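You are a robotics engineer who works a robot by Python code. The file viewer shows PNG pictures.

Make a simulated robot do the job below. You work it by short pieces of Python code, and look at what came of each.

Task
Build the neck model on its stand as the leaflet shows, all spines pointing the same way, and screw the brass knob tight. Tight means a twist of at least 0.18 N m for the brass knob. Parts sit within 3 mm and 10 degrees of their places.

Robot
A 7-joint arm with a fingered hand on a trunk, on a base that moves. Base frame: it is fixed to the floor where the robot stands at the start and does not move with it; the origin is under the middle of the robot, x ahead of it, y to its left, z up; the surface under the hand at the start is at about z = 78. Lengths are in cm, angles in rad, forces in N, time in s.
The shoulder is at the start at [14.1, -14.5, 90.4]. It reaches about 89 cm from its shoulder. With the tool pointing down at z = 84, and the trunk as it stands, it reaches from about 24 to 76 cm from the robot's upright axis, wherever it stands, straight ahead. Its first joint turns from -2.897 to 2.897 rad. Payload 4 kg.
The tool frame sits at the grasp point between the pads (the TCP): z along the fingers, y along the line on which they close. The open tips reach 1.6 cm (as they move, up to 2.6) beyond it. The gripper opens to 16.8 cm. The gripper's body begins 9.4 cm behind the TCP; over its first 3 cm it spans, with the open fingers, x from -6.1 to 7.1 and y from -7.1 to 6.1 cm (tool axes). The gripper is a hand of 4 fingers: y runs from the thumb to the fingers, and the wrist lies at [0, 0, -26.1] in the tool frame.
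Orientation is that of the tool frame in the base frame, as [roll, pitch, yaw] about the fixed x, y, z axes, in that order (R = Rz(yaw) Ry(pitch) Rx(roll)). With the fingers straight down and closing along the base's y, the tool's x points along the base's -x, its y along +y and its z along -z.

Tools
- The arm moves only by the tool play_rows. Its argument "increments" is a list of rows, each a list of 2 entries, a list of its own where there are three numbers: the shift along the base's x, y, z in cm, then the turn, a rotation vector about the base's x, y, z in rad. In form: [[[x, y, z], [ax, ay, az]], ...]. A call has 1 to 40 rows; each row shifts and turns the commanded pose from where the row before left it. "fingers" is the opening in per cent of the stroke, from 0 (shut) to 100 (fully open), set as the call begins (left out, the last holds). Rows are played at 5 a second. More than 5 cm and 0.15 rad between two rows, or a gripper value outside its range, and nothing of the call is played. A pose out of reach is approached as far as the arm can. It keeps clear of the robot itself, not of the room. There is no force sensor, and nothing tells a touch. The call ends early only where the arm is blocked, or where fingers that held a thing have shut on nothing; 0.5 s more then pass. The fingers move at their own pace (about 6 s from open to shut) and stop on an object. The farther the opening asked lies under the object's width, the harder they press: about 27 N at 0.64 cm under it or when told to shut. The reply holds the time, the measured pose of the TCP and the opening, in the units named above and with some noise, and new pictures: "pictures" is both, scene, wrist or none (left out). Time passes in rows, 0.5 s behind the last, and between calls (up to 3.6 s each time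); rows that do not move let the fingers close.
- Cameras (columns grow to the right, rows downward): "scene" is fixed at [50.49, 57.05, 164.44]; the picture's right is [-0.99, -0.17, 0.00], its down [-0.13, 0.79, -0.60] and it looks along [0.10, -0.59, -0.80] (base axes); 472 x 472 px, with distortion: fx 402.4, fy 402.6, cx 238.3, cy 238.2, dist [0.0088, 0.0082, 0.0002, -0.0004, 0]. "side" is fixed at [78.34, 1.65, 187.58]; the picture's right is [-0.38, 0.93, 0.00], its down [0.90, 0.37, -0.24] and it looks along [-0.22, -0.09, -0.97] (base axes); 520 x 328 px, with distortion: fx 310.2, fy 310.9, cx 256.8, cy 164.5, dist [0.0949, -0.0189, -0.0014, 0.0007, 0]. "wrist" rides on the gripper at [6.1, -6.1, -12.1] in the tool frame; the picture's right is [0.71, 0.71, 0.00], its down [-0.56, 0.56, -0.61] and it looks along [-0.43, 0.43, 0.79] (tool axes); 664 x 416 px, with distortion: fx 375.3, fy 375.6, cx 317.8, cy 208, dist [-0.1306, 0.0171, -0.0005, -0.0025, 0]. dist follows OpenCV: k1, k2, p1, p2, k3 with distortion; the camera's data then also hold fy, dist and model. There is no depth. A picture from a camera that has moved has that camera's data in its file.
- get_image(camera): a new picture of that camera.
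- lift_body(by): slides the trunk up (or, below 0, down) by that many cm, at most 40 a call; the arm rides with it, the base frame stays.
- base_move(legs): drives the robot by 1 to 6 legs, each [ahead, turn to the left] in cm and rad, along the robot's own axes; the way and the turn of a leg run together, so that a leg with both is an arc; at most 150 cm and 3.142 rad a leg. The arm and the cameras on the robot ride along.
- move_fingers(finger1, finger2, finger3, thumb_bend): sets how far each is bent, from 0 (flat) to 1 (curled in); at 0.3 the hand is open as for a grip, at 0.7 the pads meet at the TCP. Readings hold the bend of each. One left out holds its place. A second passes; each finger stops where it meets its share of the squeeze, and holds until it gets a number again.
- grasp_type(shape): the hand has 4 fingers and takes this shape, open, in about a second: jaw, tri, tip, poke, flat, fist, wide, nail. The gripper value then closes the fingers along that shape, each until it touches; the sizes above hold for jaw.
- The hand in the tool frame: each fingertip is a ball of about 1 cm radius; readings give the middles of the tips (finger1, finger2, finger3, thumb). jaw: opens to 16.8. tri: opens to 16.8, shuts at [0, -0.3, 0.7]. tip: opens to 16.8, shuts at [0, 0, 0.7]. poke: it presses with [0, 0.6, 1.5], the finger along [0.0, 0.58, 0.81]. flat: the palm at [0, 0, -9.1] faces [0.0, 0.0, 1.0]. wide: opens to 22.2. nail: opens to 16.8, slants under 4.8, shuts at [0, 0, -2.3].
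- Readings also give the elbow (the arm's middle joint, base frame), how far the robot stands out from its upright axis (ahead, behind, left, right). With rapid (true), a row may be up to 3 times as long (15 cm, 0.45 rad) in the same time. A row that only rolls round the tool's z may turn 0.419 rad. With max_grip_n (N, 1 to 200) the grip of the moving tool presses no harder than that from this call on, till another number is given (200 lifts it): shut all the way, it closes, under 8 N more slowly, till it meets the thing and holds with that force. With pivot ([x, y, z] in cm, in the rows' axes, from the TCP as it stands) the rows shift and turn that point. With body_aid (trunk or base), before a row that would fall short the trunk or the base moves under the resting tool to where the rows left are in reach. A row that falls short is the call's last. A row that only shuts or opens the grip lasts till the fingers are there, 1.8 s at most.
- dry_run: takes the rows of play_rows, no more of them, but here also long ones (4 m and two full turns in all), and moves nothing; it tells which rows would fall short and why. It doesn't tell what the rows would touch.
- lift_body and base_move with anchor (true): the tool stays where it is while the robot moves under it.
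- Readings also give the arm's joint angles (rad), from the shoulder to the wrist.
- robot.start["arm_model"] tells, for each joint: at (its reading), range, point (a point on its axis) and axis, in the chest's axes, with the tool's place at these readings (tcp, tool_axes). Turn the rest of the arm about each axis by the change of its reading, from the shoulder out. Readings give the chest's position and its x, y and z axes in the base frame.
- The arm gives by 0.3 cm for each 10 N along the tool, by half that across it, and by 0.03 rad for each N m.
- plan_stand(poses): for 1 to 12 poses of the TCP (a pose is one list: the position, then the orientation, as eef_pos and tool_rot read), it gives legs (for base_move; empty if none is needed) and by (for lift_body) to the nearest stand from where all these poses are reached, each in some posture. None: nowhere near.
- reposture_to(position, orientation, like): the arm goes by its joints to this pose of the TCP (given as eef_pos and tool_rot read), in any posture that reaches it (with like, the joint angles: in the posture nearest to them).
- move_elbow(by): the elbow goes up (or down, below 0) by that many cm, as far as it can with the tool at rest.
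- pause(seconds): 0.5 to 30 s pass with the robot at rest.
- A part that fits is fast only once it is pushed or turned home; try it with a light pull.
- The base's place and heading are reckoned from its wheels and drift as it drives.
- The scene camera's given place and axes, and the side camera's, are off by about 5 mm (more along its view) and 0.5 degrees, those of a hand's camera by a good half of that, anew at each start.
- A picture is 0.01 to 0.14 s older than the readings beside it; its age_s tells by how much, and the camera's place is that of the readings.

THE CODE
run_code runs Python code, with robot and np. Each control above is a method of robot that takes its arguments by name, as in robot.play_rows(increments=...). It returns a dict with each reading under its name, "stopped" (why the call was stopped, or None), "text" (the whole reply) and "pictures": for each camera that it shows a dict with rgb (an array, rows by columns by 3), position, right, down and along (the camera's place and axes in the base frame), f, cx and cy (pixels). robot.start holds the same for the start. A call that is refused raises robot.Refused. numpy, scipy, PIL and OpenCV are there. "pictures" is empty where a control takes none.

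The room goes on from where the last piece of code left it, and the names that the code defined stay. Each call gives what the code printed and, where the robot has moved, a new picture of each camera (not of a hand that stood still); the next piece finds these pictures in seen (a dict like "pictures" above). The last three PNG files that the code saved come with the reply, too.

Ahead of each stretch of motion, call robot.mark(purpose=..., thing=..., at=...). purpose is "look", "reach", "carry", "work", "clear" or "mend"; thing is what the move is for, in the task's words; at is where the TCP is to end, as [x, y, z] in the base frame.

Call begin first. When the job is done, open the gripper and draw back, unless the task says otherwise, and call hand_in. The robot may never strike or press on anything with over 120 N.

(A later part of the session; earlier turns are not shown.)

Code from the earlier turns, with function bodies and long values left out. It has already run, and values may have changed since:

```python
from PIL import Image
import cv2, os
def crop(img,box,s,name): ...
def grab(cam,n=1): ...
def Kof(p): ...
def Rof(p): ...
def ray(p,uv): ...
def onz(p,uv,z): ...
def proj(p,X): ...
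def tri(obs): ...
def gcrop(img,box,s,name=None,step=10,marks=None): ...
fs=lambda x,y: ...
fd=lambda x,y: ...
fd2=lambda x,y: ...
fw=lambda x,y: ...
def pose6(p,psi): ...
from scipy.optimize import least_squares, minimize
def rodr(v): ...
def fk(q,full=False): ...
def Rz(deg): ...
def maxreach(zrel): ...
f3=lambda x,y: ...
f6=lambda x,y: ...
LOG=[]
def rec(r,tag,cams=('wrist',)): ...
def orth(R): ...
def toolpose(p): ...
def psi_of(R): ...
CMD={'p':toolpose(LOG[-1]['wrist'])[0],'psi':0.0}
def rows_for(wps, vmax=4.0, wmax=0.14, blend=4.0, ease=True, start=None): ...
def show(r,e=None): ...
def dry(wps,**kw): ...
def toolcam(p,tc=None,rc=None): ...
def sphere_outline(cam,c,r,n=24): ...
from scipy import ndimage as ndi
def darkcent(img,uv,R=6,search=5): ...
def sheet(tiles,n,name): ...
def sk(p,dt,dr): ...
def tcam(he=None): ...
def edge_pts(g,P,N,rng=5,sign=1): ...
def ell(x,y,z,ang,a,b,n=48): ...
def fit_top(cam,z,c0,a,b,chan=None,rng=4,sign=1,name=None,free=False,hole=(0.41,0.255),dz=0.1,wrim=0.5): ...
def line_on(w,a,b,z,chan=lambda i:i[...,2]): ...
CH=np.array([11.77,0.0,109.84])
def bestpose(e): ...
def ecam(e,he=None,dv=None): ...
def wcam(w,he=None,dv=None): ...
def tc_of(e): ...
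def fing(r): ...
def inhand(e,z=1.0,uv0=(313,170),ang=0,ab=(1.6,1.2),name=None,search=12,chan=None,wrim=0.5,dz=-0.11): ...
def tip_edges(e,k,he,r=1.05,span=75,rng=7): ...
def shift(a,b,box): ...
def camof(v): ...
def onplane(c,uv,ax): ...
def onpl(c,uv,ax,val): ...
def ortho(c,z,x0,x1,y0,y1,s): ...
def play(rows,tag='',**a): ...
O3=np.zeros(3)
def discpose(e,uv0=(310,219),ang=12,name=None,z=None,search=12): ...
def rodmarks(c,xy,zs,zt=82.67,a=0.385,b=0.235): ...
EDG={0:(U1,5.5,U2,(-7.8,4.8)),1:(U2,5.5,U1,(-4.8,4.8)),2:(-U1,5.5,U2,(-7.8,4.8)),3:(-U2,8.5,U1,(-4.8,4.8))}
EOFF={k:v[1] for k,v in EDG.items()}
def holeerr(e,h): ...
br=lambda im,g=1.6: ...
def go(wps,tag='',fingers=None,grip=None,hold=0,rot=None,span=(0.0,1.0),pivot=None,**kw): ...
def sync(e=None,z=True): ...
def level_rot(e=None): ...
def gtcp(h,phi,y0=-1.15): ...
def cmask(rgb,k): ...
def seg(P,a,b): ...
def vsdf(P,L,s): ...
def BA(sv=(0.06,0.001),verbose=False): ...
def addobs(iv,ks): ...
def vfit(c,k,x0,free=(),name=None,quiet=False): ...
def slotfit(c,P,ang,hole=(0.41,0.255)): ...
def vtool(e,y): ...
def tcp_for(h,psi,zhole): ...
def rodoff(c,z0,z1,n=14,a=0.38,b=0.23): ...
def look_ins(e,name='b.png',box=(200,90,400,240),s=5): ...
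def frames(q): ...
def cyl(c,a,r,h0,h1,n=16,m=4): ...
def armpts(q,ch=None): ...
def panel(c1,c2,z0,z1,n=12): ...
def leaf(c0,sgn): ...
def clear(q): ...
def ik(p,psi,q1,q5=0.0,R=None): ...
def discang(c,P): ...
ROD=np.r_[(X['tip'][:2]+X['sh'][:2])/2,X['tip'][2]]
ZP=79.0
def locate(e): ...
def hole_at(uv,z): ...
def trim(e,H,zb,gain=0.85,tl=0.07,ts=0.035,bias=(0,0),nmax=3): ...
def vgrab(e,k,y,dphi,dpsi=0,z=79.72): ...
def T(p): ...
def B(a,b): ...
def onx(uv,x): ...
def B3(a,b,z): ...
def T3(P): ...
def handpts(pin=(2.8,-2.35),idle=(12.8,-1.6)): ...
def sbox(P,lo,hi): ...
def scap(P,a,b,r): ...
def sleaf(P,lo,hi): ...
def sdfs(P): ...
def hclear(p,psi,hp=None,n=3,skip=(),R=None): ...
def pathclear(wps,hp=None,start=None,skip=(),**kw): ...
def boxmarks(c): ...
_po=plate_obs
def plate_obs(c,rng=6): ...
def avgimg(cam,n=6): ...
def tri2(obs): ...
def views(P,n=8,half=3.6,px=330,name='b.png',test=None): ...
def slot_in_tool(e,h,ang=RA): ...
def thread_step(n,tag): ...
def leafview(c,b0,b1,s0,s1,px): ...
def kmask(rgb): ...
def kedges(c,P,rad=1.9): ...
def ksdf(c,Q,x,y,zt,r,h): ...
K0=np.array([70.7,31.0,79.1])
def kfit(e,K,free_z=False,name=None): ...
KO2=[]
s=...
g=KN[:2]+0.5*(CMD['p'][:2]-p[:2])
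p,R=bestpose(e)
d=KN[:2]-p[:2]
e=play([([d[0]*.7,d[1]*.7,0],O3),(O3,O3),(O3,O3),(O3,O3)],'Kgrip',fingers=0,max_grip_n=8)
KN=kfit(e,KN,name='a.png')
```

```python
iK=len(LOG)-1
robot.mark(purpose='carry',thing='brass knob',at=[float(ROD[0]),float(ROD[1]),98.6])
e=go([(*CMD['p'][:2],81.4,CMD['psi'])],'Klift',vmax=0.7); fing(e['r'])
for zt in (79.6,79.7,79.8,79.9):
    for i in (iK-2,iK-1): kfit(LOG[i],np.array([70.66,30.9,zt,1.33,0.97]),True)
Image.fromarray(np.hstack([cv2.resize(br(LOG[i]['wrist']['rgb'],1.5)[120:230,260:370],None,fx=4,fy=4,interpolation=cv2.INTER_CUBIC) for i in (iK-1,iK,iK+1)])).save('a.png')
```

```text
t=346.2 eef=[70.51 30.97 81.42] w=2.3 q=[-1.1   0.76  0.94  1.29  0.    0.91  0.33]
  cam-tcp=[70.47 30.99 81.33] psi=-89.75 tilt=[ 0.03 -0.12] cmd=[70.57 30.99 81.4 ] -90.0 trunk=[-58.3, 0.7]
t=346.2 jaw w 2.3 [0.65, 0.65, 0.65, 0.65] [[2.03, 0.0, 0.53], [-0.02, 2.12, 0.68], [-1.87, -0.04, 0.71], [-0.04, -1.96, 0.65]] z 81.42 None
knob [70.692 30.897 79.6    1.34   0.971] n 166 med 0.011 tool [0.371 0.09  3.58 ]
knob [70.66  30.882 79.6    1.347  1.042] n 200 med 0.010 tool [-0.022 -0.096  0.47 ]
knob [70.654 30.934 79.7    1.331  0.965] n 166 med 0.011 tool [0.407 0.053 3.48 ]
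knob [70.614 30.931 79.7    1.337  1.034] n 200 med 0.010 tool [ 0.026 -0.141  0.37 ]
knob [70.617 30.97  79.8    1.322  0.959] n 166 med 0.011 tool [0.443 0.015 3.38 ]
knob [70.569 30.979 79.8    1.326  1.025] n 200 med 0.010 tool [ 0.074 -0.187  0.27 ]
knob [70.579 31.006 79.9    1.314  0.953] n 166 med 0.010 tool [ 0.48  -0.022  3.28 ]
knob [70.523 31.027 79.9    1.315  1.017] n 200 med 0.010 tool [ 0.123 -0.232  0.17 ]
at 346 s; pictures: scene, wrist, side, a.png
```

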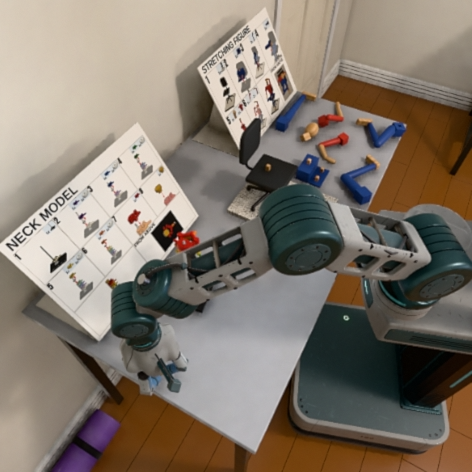

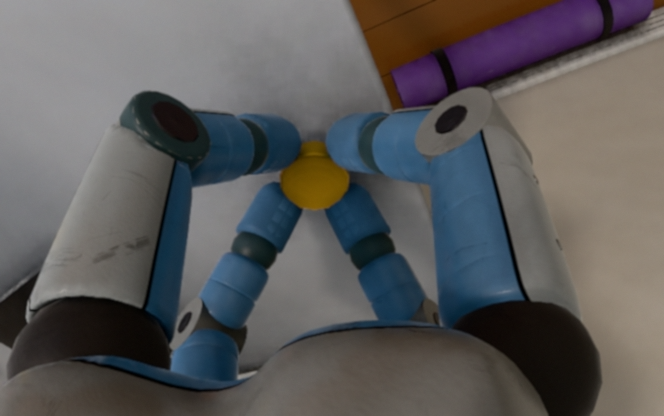

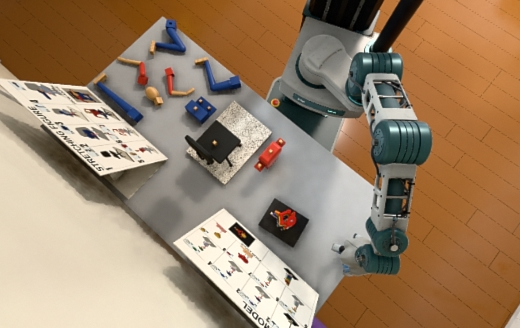

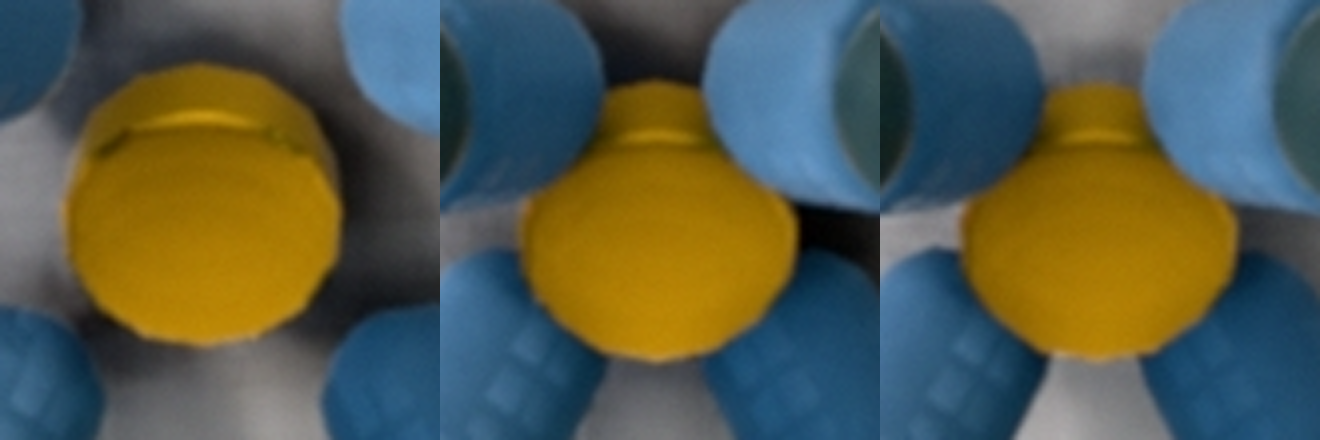

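```python
def kin(e,zt=0.44,r=1.34,h=1.03,show_=True):
    c=dict(tcam()); c['rgb']=e['wrist']['rgb']; Q,N,oc=kedges(c,np.array([0,0,zt+0.4]))
    ok=(Q[:,1]>173)|((np.abs(Q[:,0]-314)<9)&(Q[:,1]<150)); Q=Q[ok]
    s=least_squares(lambda x:ksdf(c,Q,x[0],x[1],zt+h,r,h),[0.02,0.02],loss='soft_l1',f_scale=0.03,diff_step=1e-3)
    far=Q[Q[:,1]>182]; d=ray(c,far); Pp=c['position']+d*((zt+0.06-c['position'][2])/d[:,2:3]); a=np.arctan2(Pp[:,1]-s.x[1],Pp[:,0]-s.x[0]); rr=np.hypot(Pp[:,1]-s.x[1],Pp[:,0]-s.x[0])
    A=np.c_[np.cos(12*a),np.sin(12*a),np.ones_like(a),np.cos(a),np.sin(a),np.cos(2*a),np.sin(2*a)]; k=np.linalg.lstsq(A,rr,rcond=None)[0]
    ph=np.degrees(np.arctan2(k[1],k[0]))/12%30
    if show_: print('  knob in tool',np.round(s.x,3),'n',len(Q),'med %.3f'%np.median(np.abs(s.fun)),'corner %.1f amp %.3f'%(ph,np.hypot(*k[:2])),'uv',np.round(proj(c,np.r_[s.x,zt]),2))
    return np.r_[s.x,zt],ph
kin(LOG[iK]); h,_=kin(LOG[iK+1]); HOLE=h+[0,0,1.85]
psi=60; t=tcp_for(HOLE,psi,ROD[2]+2.9)
w=[(70.5,29,95,-35),(69.8,19,103.2,15),(t[0],t[1],103.0,psi-4),(*t,psi)]
txt=robot.dry_run(increments=rows_for(w,vmax=3.0,blend=5,wmax=0.145)+[[[0,0,-4],[0,0,0]]])['text']; print(txt)
pathclear(w,handpts((2,.65),(2,.65)),vmax=3.0,blend=5)
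if 'every row is in reach' in txt:
    e=go(w,'Khover',vmax=3.0,blend=5,wmax=0.145); fing(e['r']); h,_=kin(e); HOLE=h+[0,0,1.85]
    H=holeerr(e,HOLE); look_ins(e,box=(240,70,400,220),s=6); print([l for l in e['r']['text'].split('\n') if 'allow' in l])
```

```text
knob in tool [-0.033  0.135] n 118 med 0.016 corner 17.0 amp 0.003 uv [313.79 182.57]
  knob in tool [-0.03   0.147] n 116 med 0.017 corner 16.0 amp 0.004 uv [314.03 182.71]
every row is in reach
fingertips at the last pose, as now bent (base frame): [[68.2, 6.9, 97.2], [67.4, 9.8, 97.1], [70.2, 10.5, 97.1], [71.0, 7.8, 97.1]]
21 rows [(3.69, 'rod', 'f2d', 20), (4.22, 'spine', 'f1d', 20), (11.59, 'leaf1', 'f2p', 0), (18.64, 'torso', 'f1d', 20), (21.8, 'back', 'f1p', 20)]
t=350.7 eef=[ 69.2    8.73 101.94] w=2.29 q=[-0.7   0.74  0.28  1.64  0.    1.23 -2.67]
  cam-tcp=[ 69.48   8.62 101.84] psi=60.09 tilt=[ 0.1 -0.1] cmd=[ 69.17   8.86 101.7 ] 60.0 trunk=[-58.3, 0.7]
t=350.7 jaw w 2.29 [0.65, 0.65, 0.65, 0.65] [[2.03, 0.0, 0.53], [-0.02, 2.12, 0.68], [-1.98, -0.03, 0.61], [-0.04, -1.96, 0.65]] z 101.94 None
  knob in tool [-0.031  0.131] n 117 med 0.015 corner 19.0 amp 0.006 uv [313.74 182.48]
hole [69.094  8.767 99.57 ] err long 0.067 short -0.187 dv [-0.144  0.005] {0: 14, 1: 8, 2: 14}
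["joints allow a turn about the tool's z of: [5.76, -0.349]"]
at 351 s; pictures: scene, wrist, side, b.png
```

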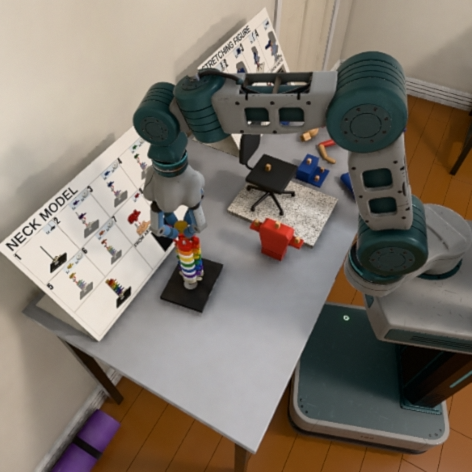

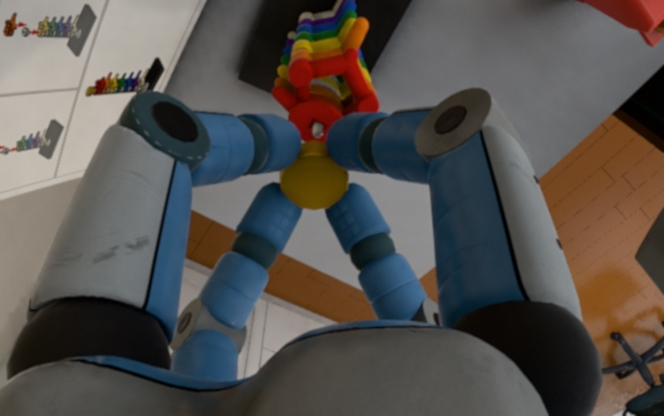

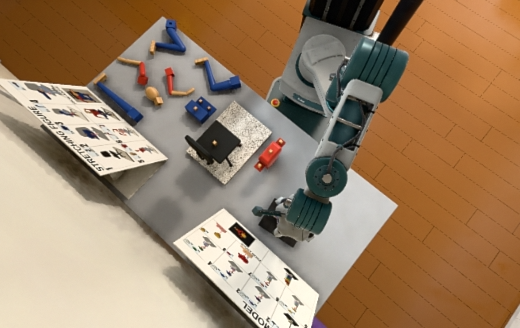

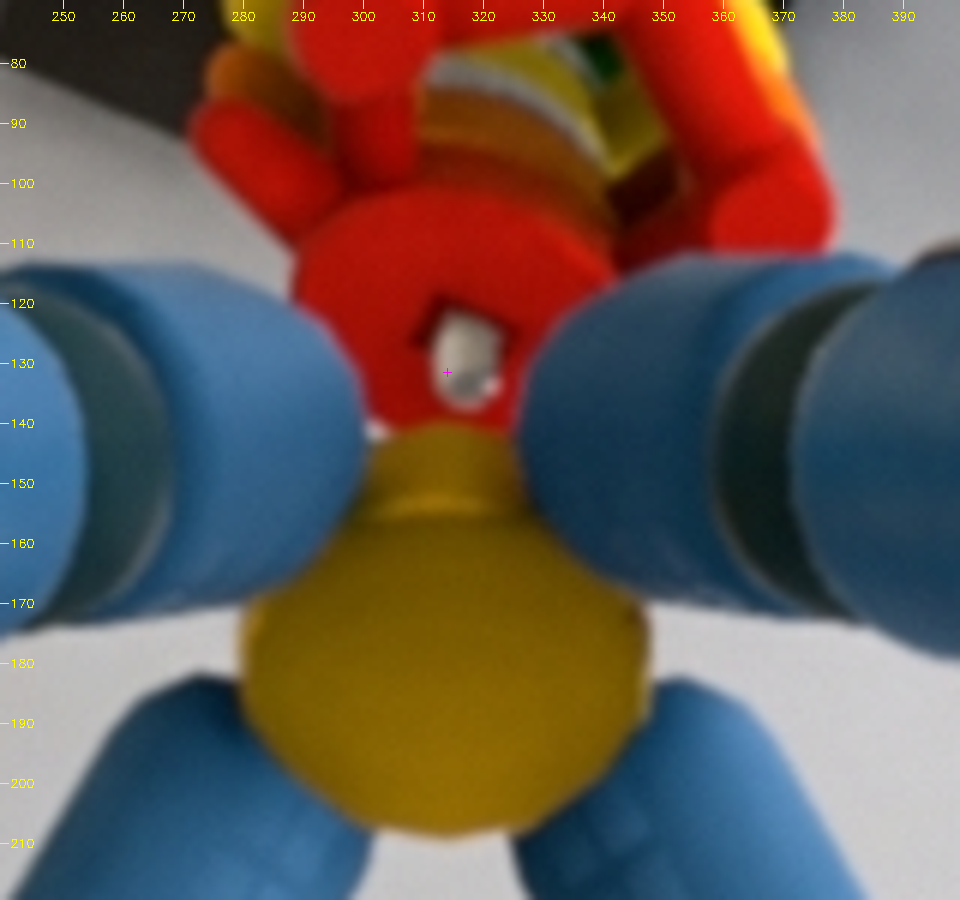

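```python
def plate_obs(c,rng=6):
    o=_po(c,rng)
    return {k:Q for k,Q in o.items() if not(k==0 and 2 in o and len(o[2])>=8) and ((ROD-c['position'])@EDG[k][0]+EOFF[k]>1.8 or (k+2)%4 not in o)}
HOLE=np.array([0.01,0.095,2.29]); H=holeerr(e,HOLE)
c=ecam(e); p,R=bestpose(e); tip=onz(c,[[317,133.3]],96.6)[0]; print('tip',tip,'knob-tip',p+R@HOLE-tip, 'p-cmd',p-CMD['p'])
err=((p+R@HOLE-tip)+(H-ROD))/2; c_=-0.75*err; print(c_)
e=play([([c_[0],c_[1],-1.0],O3),([0,0,-1.0],O3),([0,0,-0.55],O3)],'Knear'); H=holeerr(e,HOLE); kin(e,0.36); look_ins(e,box=(240,70,400,220),s=6)
```

```text
hole [69.272  8.684 99.57 ] err long 0.257 short -0.237 dv [ 0.023 -0.025] {1: 8, 2: 14}
tip 69.05009007443056 knob-tip [  0.19838001 -60.34158778  30.52005922] p-cmd [ 0.15839063 -0.19081443  0.16411475]
[ -0.15311766  22.73286092 -12.59399807]
Traceback (most recent call last):
  File "code163", line 7, in <module>
    e=play([([c_[0],c_[1],-1.0],O3),([0,0,-1.0],O3),([0,0,-0.55],O3)],'Knear'); H=holeerr(e,HOLE); kin(e,0.36); look_ins(e,box=(240,70,400,220),s=6)
  File "code41", line 3, in play
    r=robot.play_rows(increments=[[[float(x) for x in t],[float(x) for x in w]] for t,w in rows],pictures='wrist',**a)
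Refused: row 1 steps farther than a row can; nothing moved
at 351 s; pictures: scene, wrist, side
```

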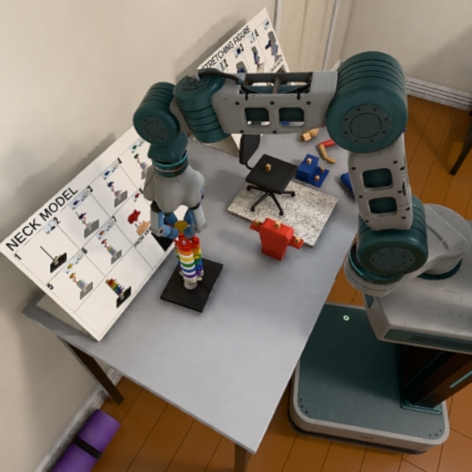

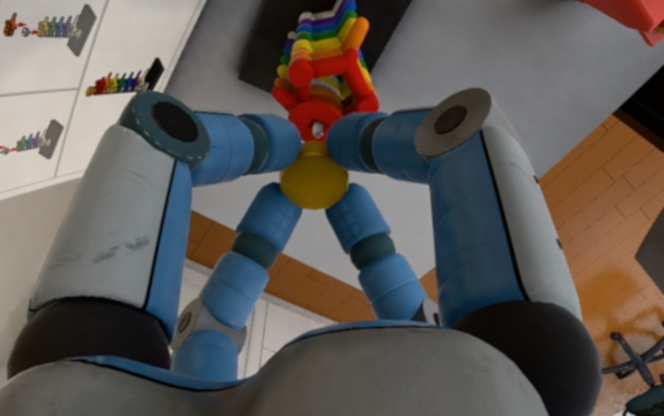

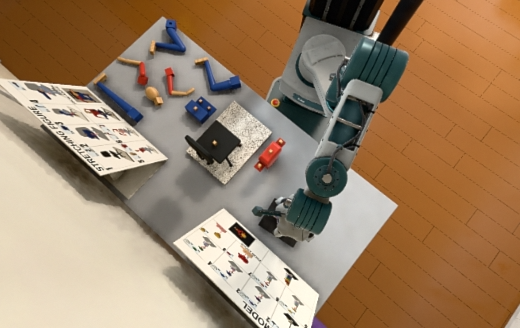

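```python
tip=np.ravel(onz(c,[[317,133.3]],96.6)); print('tip',tip,'knob-tip',p+R@HOLE-tip)
err=((p+R@HOLE-tip)+(H-ROD))/2; c_=-0.75*err; print(c_); assert np.abs(c_[:2]).max()<0.4
e=play([([c_[0],c_[1],-1.0],O3),([0,0,-1.0],O3),([0,0,-0.5],O3)],'Knear'); H=holeerr(e,HOLE); kin(e,0.36); look_ins(e,box=(240,70,400,220),s=6)
```

```text
tip [69.05009007  8.96312514 96.6       ] knob-tip [ 0.19838001 -0.25462284  2.97014929]
[-0.15311766  0.20024907 -2.26278185]
t=351.8 eef=[69.02  8.99 99.28] w=2.33 q=[-0.71  0.75  0.3   1.7   0.    1.14 -2.67]
  cam-tcp=[69.06  8.99 99.11] psi=59.92 tilt=[-0.03 -0.07] cmd=[69.02  9.06 99.2 ] 60.0 trunk=[-58.3, 0.7]
hole [69.008  8.913 96.924] err long -0.043 short -0.059 dv [ 0.058 -0.084] {1: 8, 2: 14}
  knob in tool [0.021 0.077] n 100 med 0.013 corner 18.4 amp 0.005 uv [313.67 182.05]
at 352 s; pictures: scene, wrist, side, b.png
```

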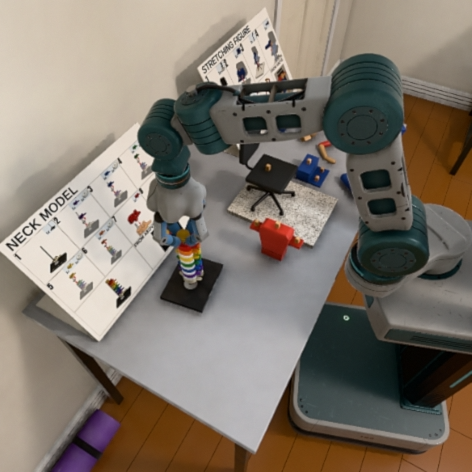

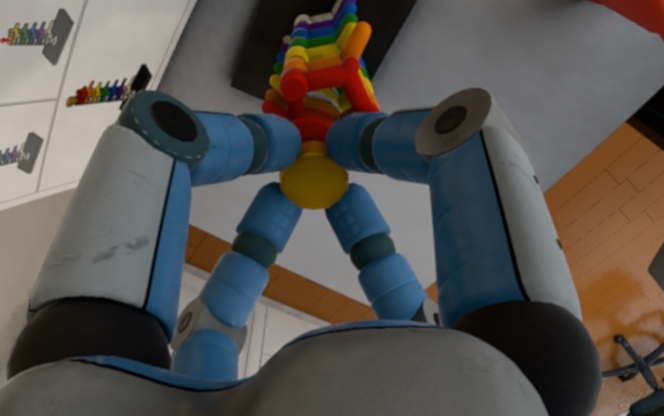

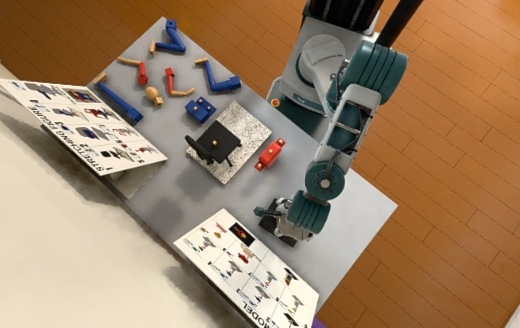

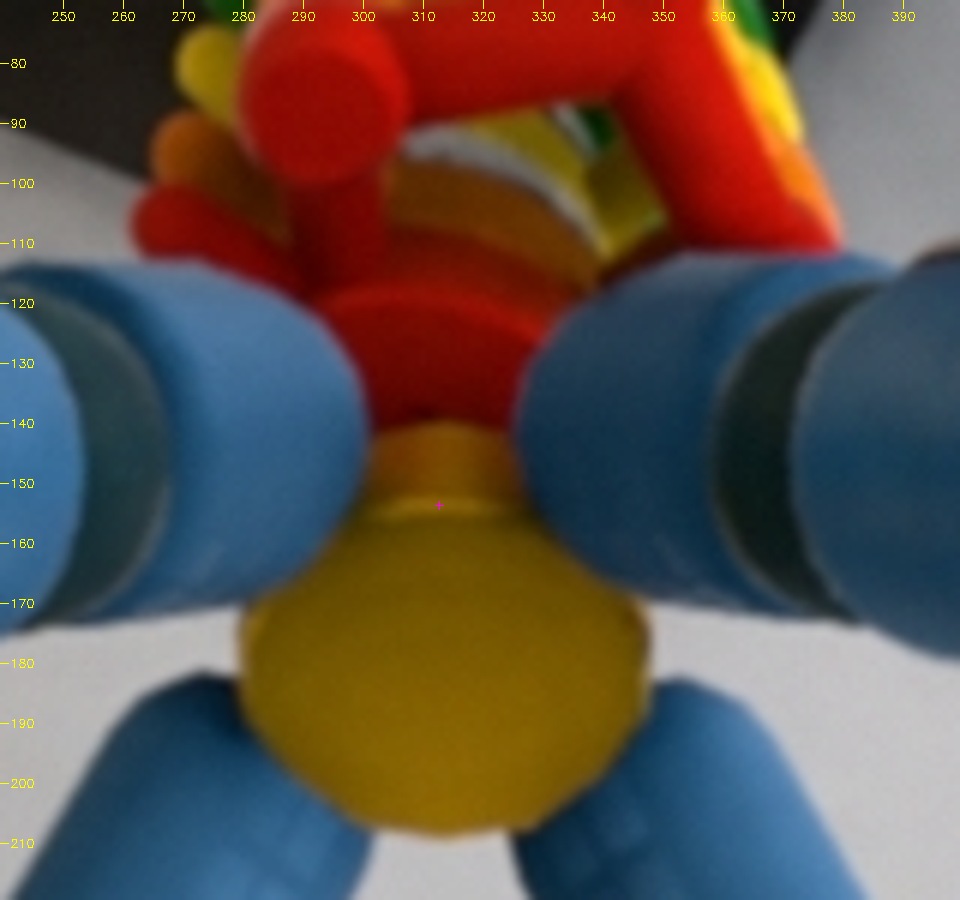

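```python
def kstat(e):
    p,R=bestpose(e); pf=fk(e['r']['joint angles'])[0]+CH
    print('  tcp',np.round(p,3),'fk z %.3f'%pf[2],'p-cmd',np.round(p-CMD['p'],3),'psi-cmd %.2f'%((psi_of(R)-CMD['psi']+180)%360-180),'knob bottom %.2f'%(p[2]-2.29)); return kin(e,0.36)
e=play([([0.05,0.02,-0.2],O3),([0,0,-0.2],O3),([0,0,-0.2],O3)],'Kon'); fing(e['r']); kstat(e); H=holeerr(e,HOLE); look_ins(e,box=(240,70,400,220),s=6)
```

```text
t=352.9 eef=[69.04  8.96 98.63] w=2.34 q=[-0.71  0.75  0.3   1.71  0.    1.12 -2.66]
  cam-tcp=[69.12  8.81 98.59] psi=59.97 tilt=[ 0.2 -0.1] cmd=[69.07  9.08 98.6 ] 60.0 trunk=[-58.3, 0.7]
t=352.9 jaw w 2.34 [0.65, 0.65, 0.65, 0.64] [[2.03, 0.0, 0.53], [-0.02, 2.12, 0.68], [-2.04, 0.08, 0.68], [-0.07, -2.06, 0.6]] z 98.63 None
  tcp [69.079  8.887 98.615] fk z 98.627 p-cmd [ 0.008 -0.197  0.019] psi-cmd -0.07 knob bottom 96.33
  knob in tool [0.023 0.071] n 99 med 0.012 corner 19.8 amp 0.005 uv [313.61 181.93]
hole [69.053  8.939 96.325] err long -0.004 short -0.025 dv [0.056 0.017] {1: 7, 2: 15}
at 353 s; pictures: scene, wrist, side, b.png
```

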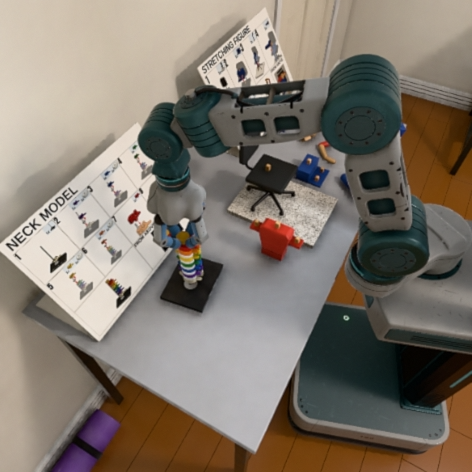

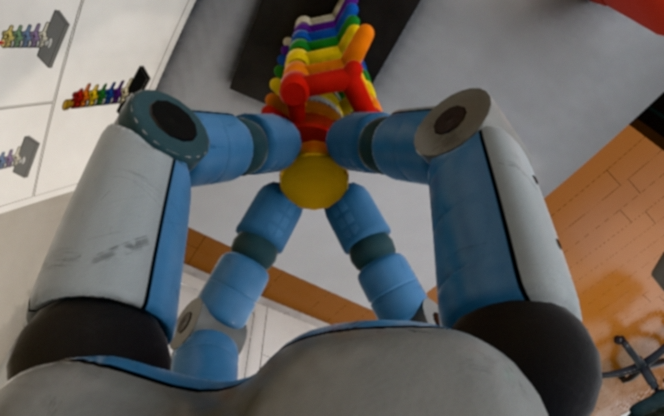

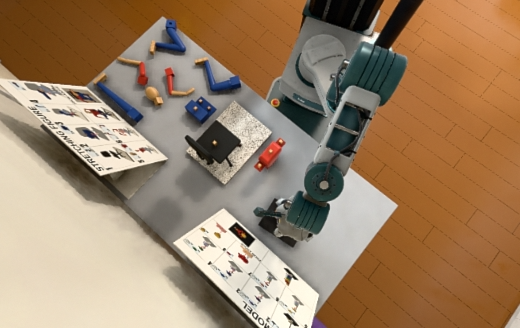

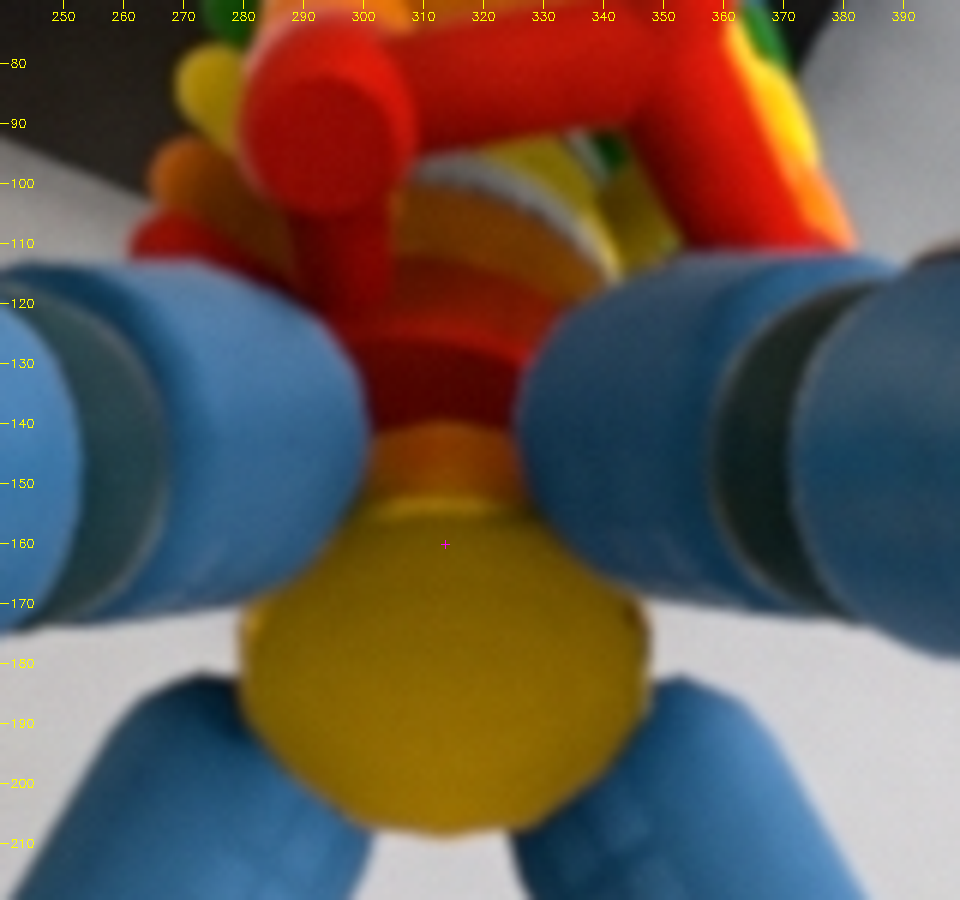

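```python
e=play([([0,-0.03,-0.18],O3),([0,0,-0.17],O3)],'Kon2'); fing(e['r']); kstat(e); H=holeerr(e,HOLE); look_ins(e,box=(240,70,400,220),s=6)
```

```text
t=353.8 eef=[69.02  9.01 98.41] w=2.22 q=[-0.71  0.75  0.31  1.72  0.    1.11 -2.66]
  cam-tcp=[69.05  9.01 98.26] psi=59.93 tilt=[ 0.07 -0.15] cmd=[69.07  9.05 98.25] 60.0 trunk=[-58.3, 0.7]
t=353.8 jaw w 2.22 [0.65, 0.65, 0.65, 0.65] [[2.03, 0.0, 0.53], [-0.02, 2.12, 0.68], [-2.04, 0.08, 0.68], [0.05, -2.03, 0.66]] z 98.41 None
  tcp [69.057  8.97  98.321] fk z 98.297 p-cmd [-0.014 -0.084  0.075] psi-cmd -0.08 knob bottom 96.03
  knob in tool [0.041 0.065] n 100 med 0.012 corner 19.6 amp 0.002 uv [313.81 181.57]
hole [69.054  8.944 96.031] err long -0.004 short -0.020 dv [ 0.081 -0.061] {1: 7, 2: 15}
at 354 s; pictures: scene, wrist, side, b.png
```

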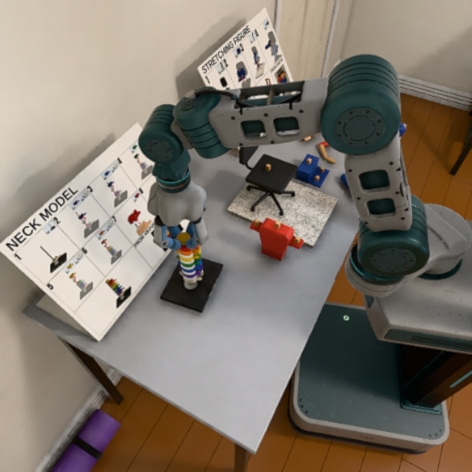

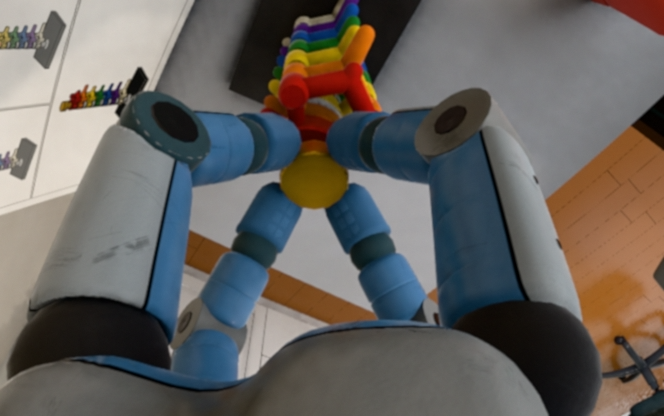

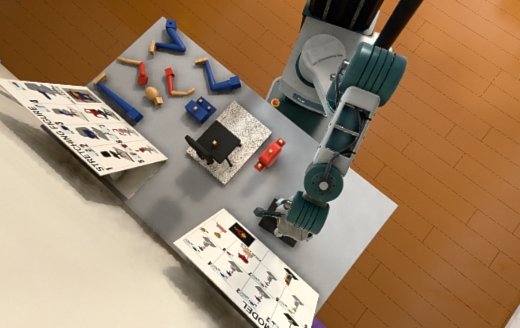

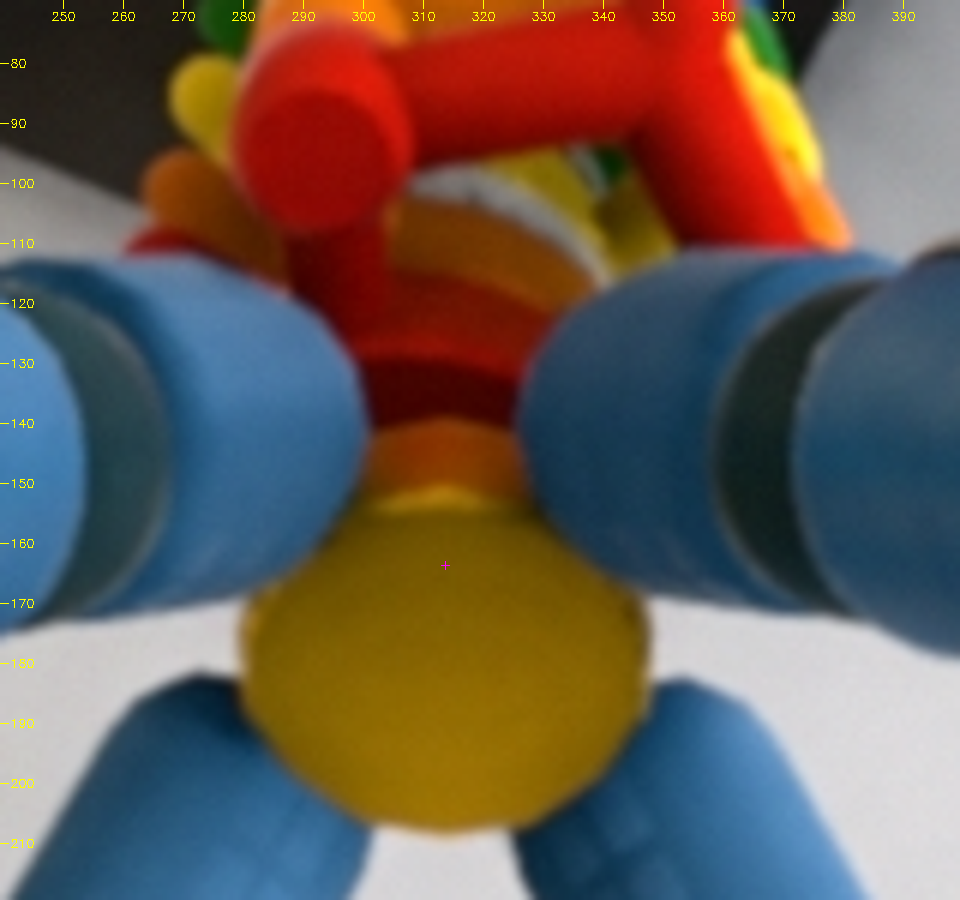

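```python
def kprofile(e,cen=None,zt=0.42,a0=60,a1=210,rgb=None):
    c=tcam(); img=(e['wrist']['rgb'] if rgb is None else rgb).astype(float); g=img@[0.6,0.3,-0.9]
    cen=np.array(cen if cen is not None else kin(e,0.36,show_=False)[0][:2]); a=np.radians(np.arange(a0,a1,1.5)); rs=np.arange(1.1,1.62,0.01)
    P=np.c_[(cen[0]+np.outer(np.cos(a),rs)).ravel(),(cen[1]+np.outer(np.sin(a),rs)).ravel(),np.full(len(a)*len(rs),zt)]; uv=proj(c,P)
    G=ndi.map_coordinates(g,[uv[:,1],uv[:,0]],order=3).reshape(len(a),len(rs)); gi=G[:,:8].mean(1,keepdims=True); go_=G[:,-8:].mean(1,keepdims=True)
    return a,rs[0]+0.01*((G-go_)/(gi-go_)).sum(1)
def harm(a,rr,n):
    A=np.c_[np.cos(n*a),np.sin(n*a),np.polynomial.legendre.legvander((a-a.mean())/np.ptp(a)*2,5)]; k=np.linalg.lstsq(A,rr,rcond=None)[0]
    return round(float(np.degrees(np.arctan2(k[1],k[0]))/n%(360/n)),1),round(float(np.hypot(*k[:2])),4)
a,rr=kprofile(LOG[iK-1],cen=(0.02,-0.14),a0=45,a1=225); print([(n,harm(a,rr,n)) for n in range(8,21)])
a,rr=kprofile(e); print([(n,harm(a,rr,n)) for n in range(8,21)])
def standang(e):
    c=ecam(e,None,e.get('dv',np.zeros(6))); o=_po(c,5); out={}
    for k,Q in o.items():
        if len(Q)<8: continue
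        n=EDG[k][0]; Pq=onz(c,Q,ZP)-ROD; s_=Pq@np.cross([0,0,1],n); d=Pq@n
        out[k]=(round(-float(np.degrees(np.median([(d[i]-d[j])/(s_[i]-s_[j]) for i in range(len(d)) for j in range(i) if abs(s_[i]-s_[j])>1.5]))),2),round(float(np.median(d)-EOFF[k]),2))
    return out
print(standang(e),standang(LOG[iK+2]),standang(LOG[145]))
```

```text
[(8, (2.1, 0.0054)), (9, (14.1, 0.0057)), (10, (15.0, 0.0014)), (11, (20.5, 0.0059)), (12, (28.7, 0.0032)), (13, (25.0, 0.0048)), (14, (6.6, 0.0091)), (15, (14.8, 0.0073)), (16, (21.4, 0.0023)), (17, (2.9, 0.0007)), (18, (13.8, 0.0007)), (19, (3.1, 0.0006)), (20, (17.8, 0.001))]
[(8, (21.5, 0.0084)), (9, (34.1, 0.0028)), (10, (1.9, 0.0003)), (11, (7.6, 0.0017)), (12, (17.4, 0.0046)), (13, (25.3, 0.0096)), (14, (7.1, 0.0128)), (15, (15.2, 0.0121)), (16, (22.4, 0.0072)), (17, (7.4, 0.0019)), (18, (11.7, 0.0004)), (19, (0.8, 0.0011)), (20, (7.2, 0.0013))]
{0: (-0.69, 0.3), 2: (-0.49, 0.0)} {0: (-0.36, 0.33), 1: (-0.48, 0.0), 2: (-0.42, -0.0)} {1: (-0.19, 0.01), 3: (-0.23, 0.01)}
at 354 s; pictures: none, as the robot has not moved
```

```python
def kcheck(e):
    h,_=kstat(e); locate(e); ph=harm(*kprofile(e,h[:2]),14); print('  corner',ph,'abs %.1f'%((psi_of(bestpose(e)[1])-ph[0])%(360/14)),'stand',standang(e),'dv',np.round(e['dv'][:2],2),'q7 %.2f'%e['r']['joint angles'][6]); return h,ph
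def turn(deg,dz,tag,step=0.15,piv=None,**kw):
    n=int(np.ceil(abs(np.radians(deg))/step)); assert abs(dz)<0.6
    if piv is not None:
        kw['pivot']=[float(piv[0]),float(piv[1]),0.0]; v=np.r_[piv[:2],0]; CMD['p']=CMD['p']+v-Rz(deg)@v
    return play([([0,0,dz/n],[0,0,np.radians(deg)/n])]*n,tag,**kw)
robot.mark(purpose='work',thing='brass knob',at=[float(ROD[0]),float(ROD[1]),98.1])
p,R=bestpose(e)
e=turn(-110,-0.22,'Kturn1',piv=R@np.array([0.035,0.07,0]),max_grip_n=6); fing(e['r']); kcheck(e); look_ins(e,box=(240,70,400,220),s=6)
```

```text
t=356.9 eef=[69.04  8.87 98.22] w=2.33 q=[-0.88  0.97  0.39  1.61  0.    1.15 -0.79]
  cam-tcp=[68.94  8.85 98.1 ] psi=-49.97 tilt=[0.01 0.02] cmd=[68.96  8.99 98.03] -50.0 trunk=[-58.3, 0.7]
t=356.9 jaw w 2.33 [0.65, 0.65, 0.65, 0.65] [[2.03, 0.0, 0.53], [-0.02, 2.17, 0.68], [-1.99, -0.02, 0.55], [0.05, -2.03, 0.66]] z 98.22 None
  tcp [69.009  8.849 98.188] fk z 98.242 p-cmd [ 0.048 -0.137  0.162] psi-cmd 0.01 knob bottom 95.90
  knob in tool [-0.001  0.125] n 115 med 0.017 corner 17.0 amp 0.004 uv [314.14 183.07]
  corner (6.7, 0.0128) abs 20.5 stand {1: (-0.08, -0.0), 3: (-0.07, -0.0)} dv [0.   0.02] q7 -0.79
at 357 s; pictures: scene, wrist, side, b.png
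```

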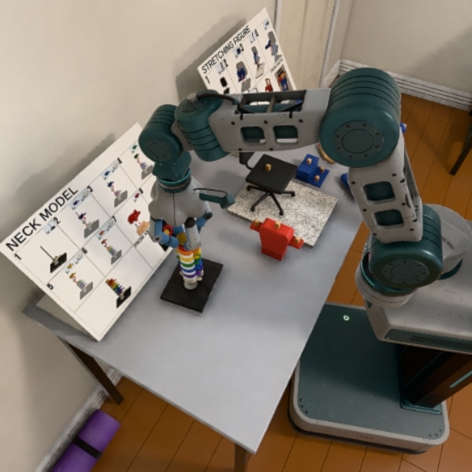

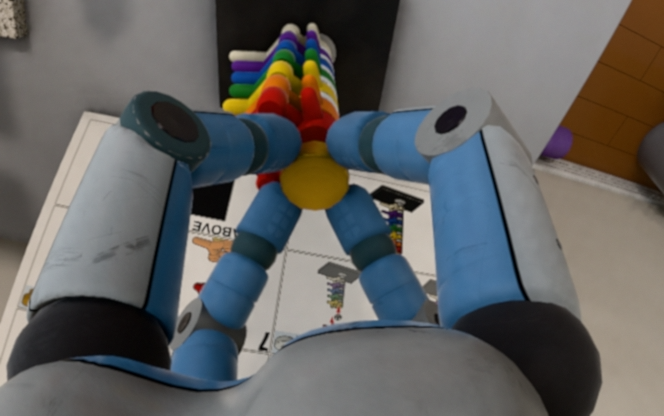

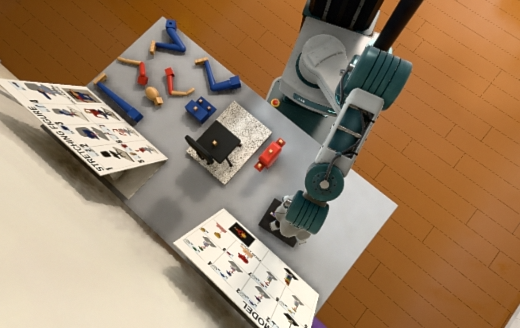

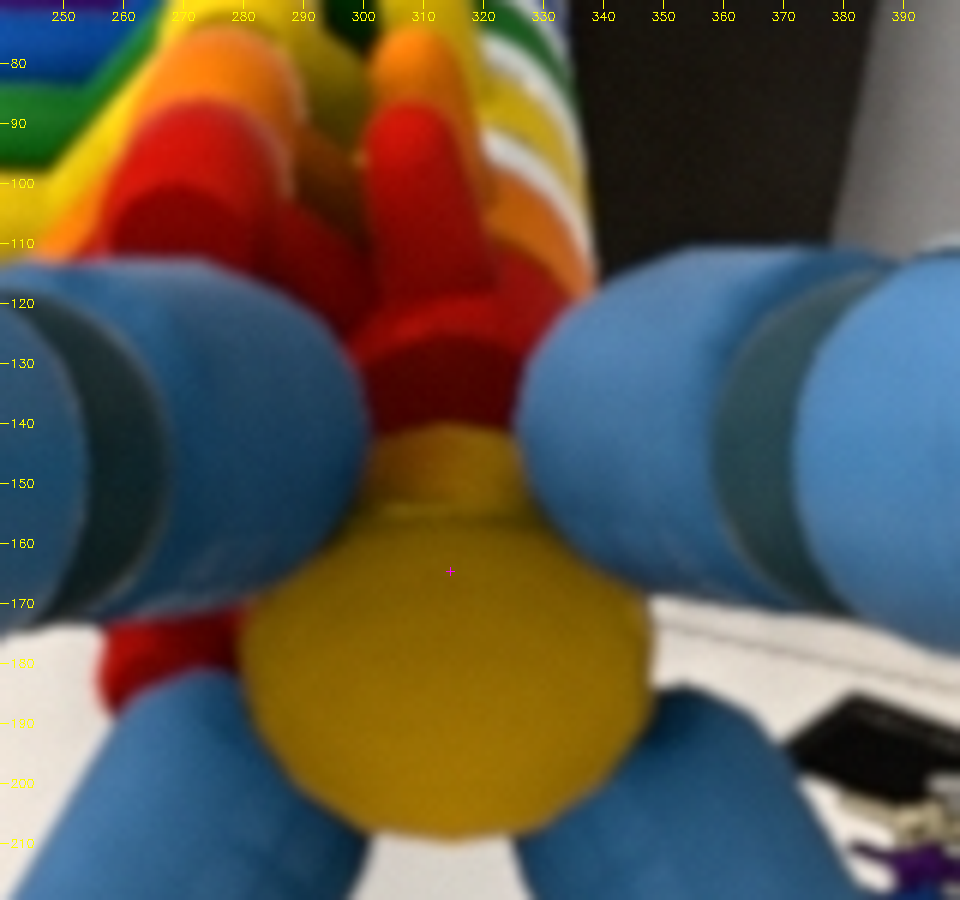

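```python
p,R=bestpose(e)
e=turn(-110,-0.03,'Kturn2',piv=R@np.array([0.03,0.085,0])); fing(e['r']); h,ph=kcheck(e); look_ins(e,box=(240,70,400,220),s=6)
```

```text
t=360.0 eef=[68.97  9.05 98.16] w=2.27 q=[-0.98  1.1   0.44  1.52  0.01  1.17  1.1 ]
  cam-tcp=[68.95  9.11 98.17] psi=-159.83 tilt=[ 0.06 -0.25] cmd=[68.95  9.13 98.  ] -160.0 trunk=[-58.3, 0.7]
t=360.0 jaw w 2.27 [0.65, 0.64, 0.65, 0.65] [[2.03, 0.0, 0.53], [-0.02, 2.17, 0.68], [-1.99, -0.02, 0.55], [0.05, -2.03, 0.66]] z 98.16 None
  tcp [68.975  9.034 98.177] fk z 98.201 p-cmd [ 0.025 -0.1    0.181] psi-cmd 0.08 knob bottom 95.89
  knob in tool [-0.     0.121] n 118 med 0.017 corner 8.8 amp 0.005 uv [314.09 183.01]
  corner (5.1, 0.0065) abs 15.0 stand {0: (0.26, 0.32), 2: (-0.26, 0.0)} dv [-0.  0.] q7 1.10
at 360 s; pictures: scene, wrist, side, b.png
```

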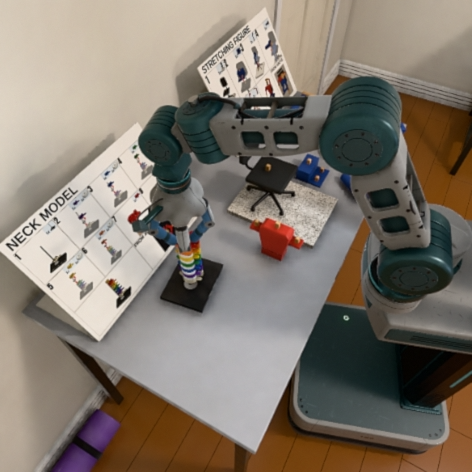

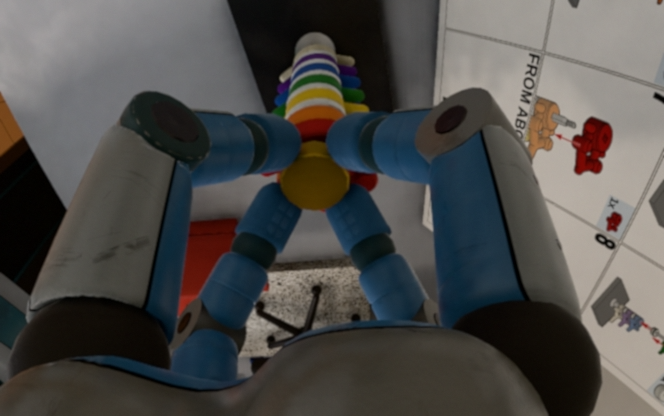

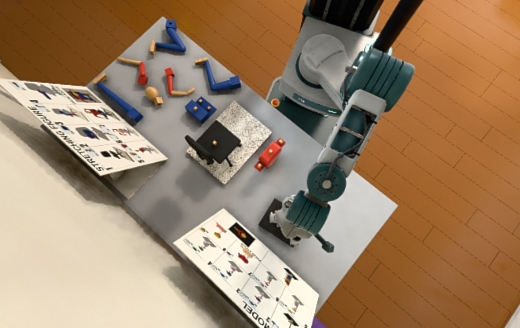

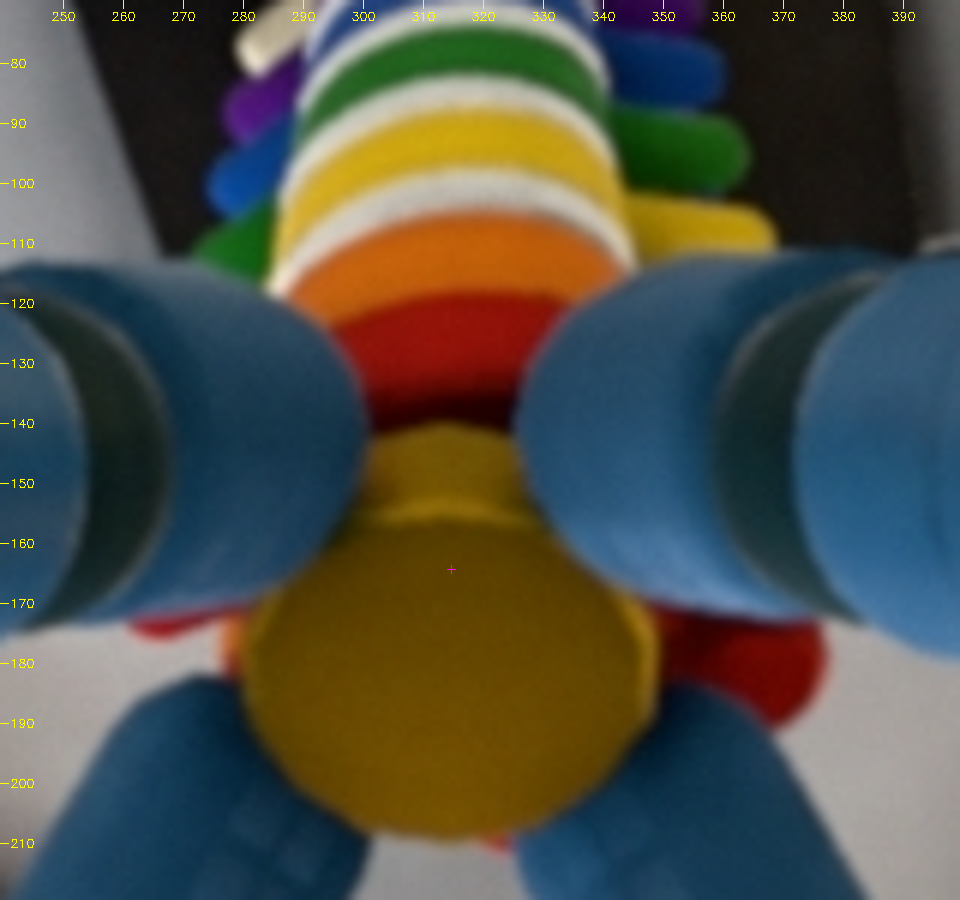

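```python
p,R=bestpose(e)
e=turn(-103,-0.0,'Kturn3',piv=R@np.array([0.03,0.085,0])); fing(e['r']); h,ph=kcheck(e)
def kstrip(idx,name='a.png'):
    ims=[]
    for i in idx:
        a=LOG[i]['wrist']['rgb'][125:220,270:360].astype(float); a=np.clip(a*170/a[50:70,30:60,0].mean(),0,255).astype(np.uint8); a=cv2.resize(a,None,fx=4,fy=4,interpolation=cv2.INTER_CUBIC); cv2.putText(a,LOG[i]['tag'],(3,14),0,0.5,(255,255,255),1); ims.append(a)
    Image.fromarray(np.hstack(ims)).save(name)
kstrip([-4,-3,-2,-1])
```

```text
t=363.7 eef=[69.11  9.02 98.13] w=2.27 q=[-1.05  1.18  0.49  1.45 -0.    1.21  2.9 ]
  cam-tcp=[69.27  8.98 98.12] psi=97.07 tilt=[-0.31  0.07] cmd=[69.09  9.1  98.  ] -263.0 trunk=[-58.3, 0.7]
t=363.7 jaw w 2.27 [0.65, 0.64, 0.65, 0.65] [[2.03, 0.0, 0.53], [0.02, 2.2, 0.62], [-1.99, -0.02, 0.55], [0.05, -2.03, 0.66]] z 98.13 None
  tcp [69.174  8.991 98.143] fk z 98.176 p-cmd [ 0.086 -0.113  0.147] psi-cmd 0.06 knob bottom 95.85
  knob in tool [0.007 0.153] n 120 med 0.020 corner 20.1 amp 0.006 uv [314.79 183.36]
  corner (7.2, 0.013) abs 12.7 stand {1: (-0.2, -0.02), 3: (-0.2, -0.02)} dv [0. 0.] q7 2.90
at 364 s; pictures: scene, wrist, side, a.png
```

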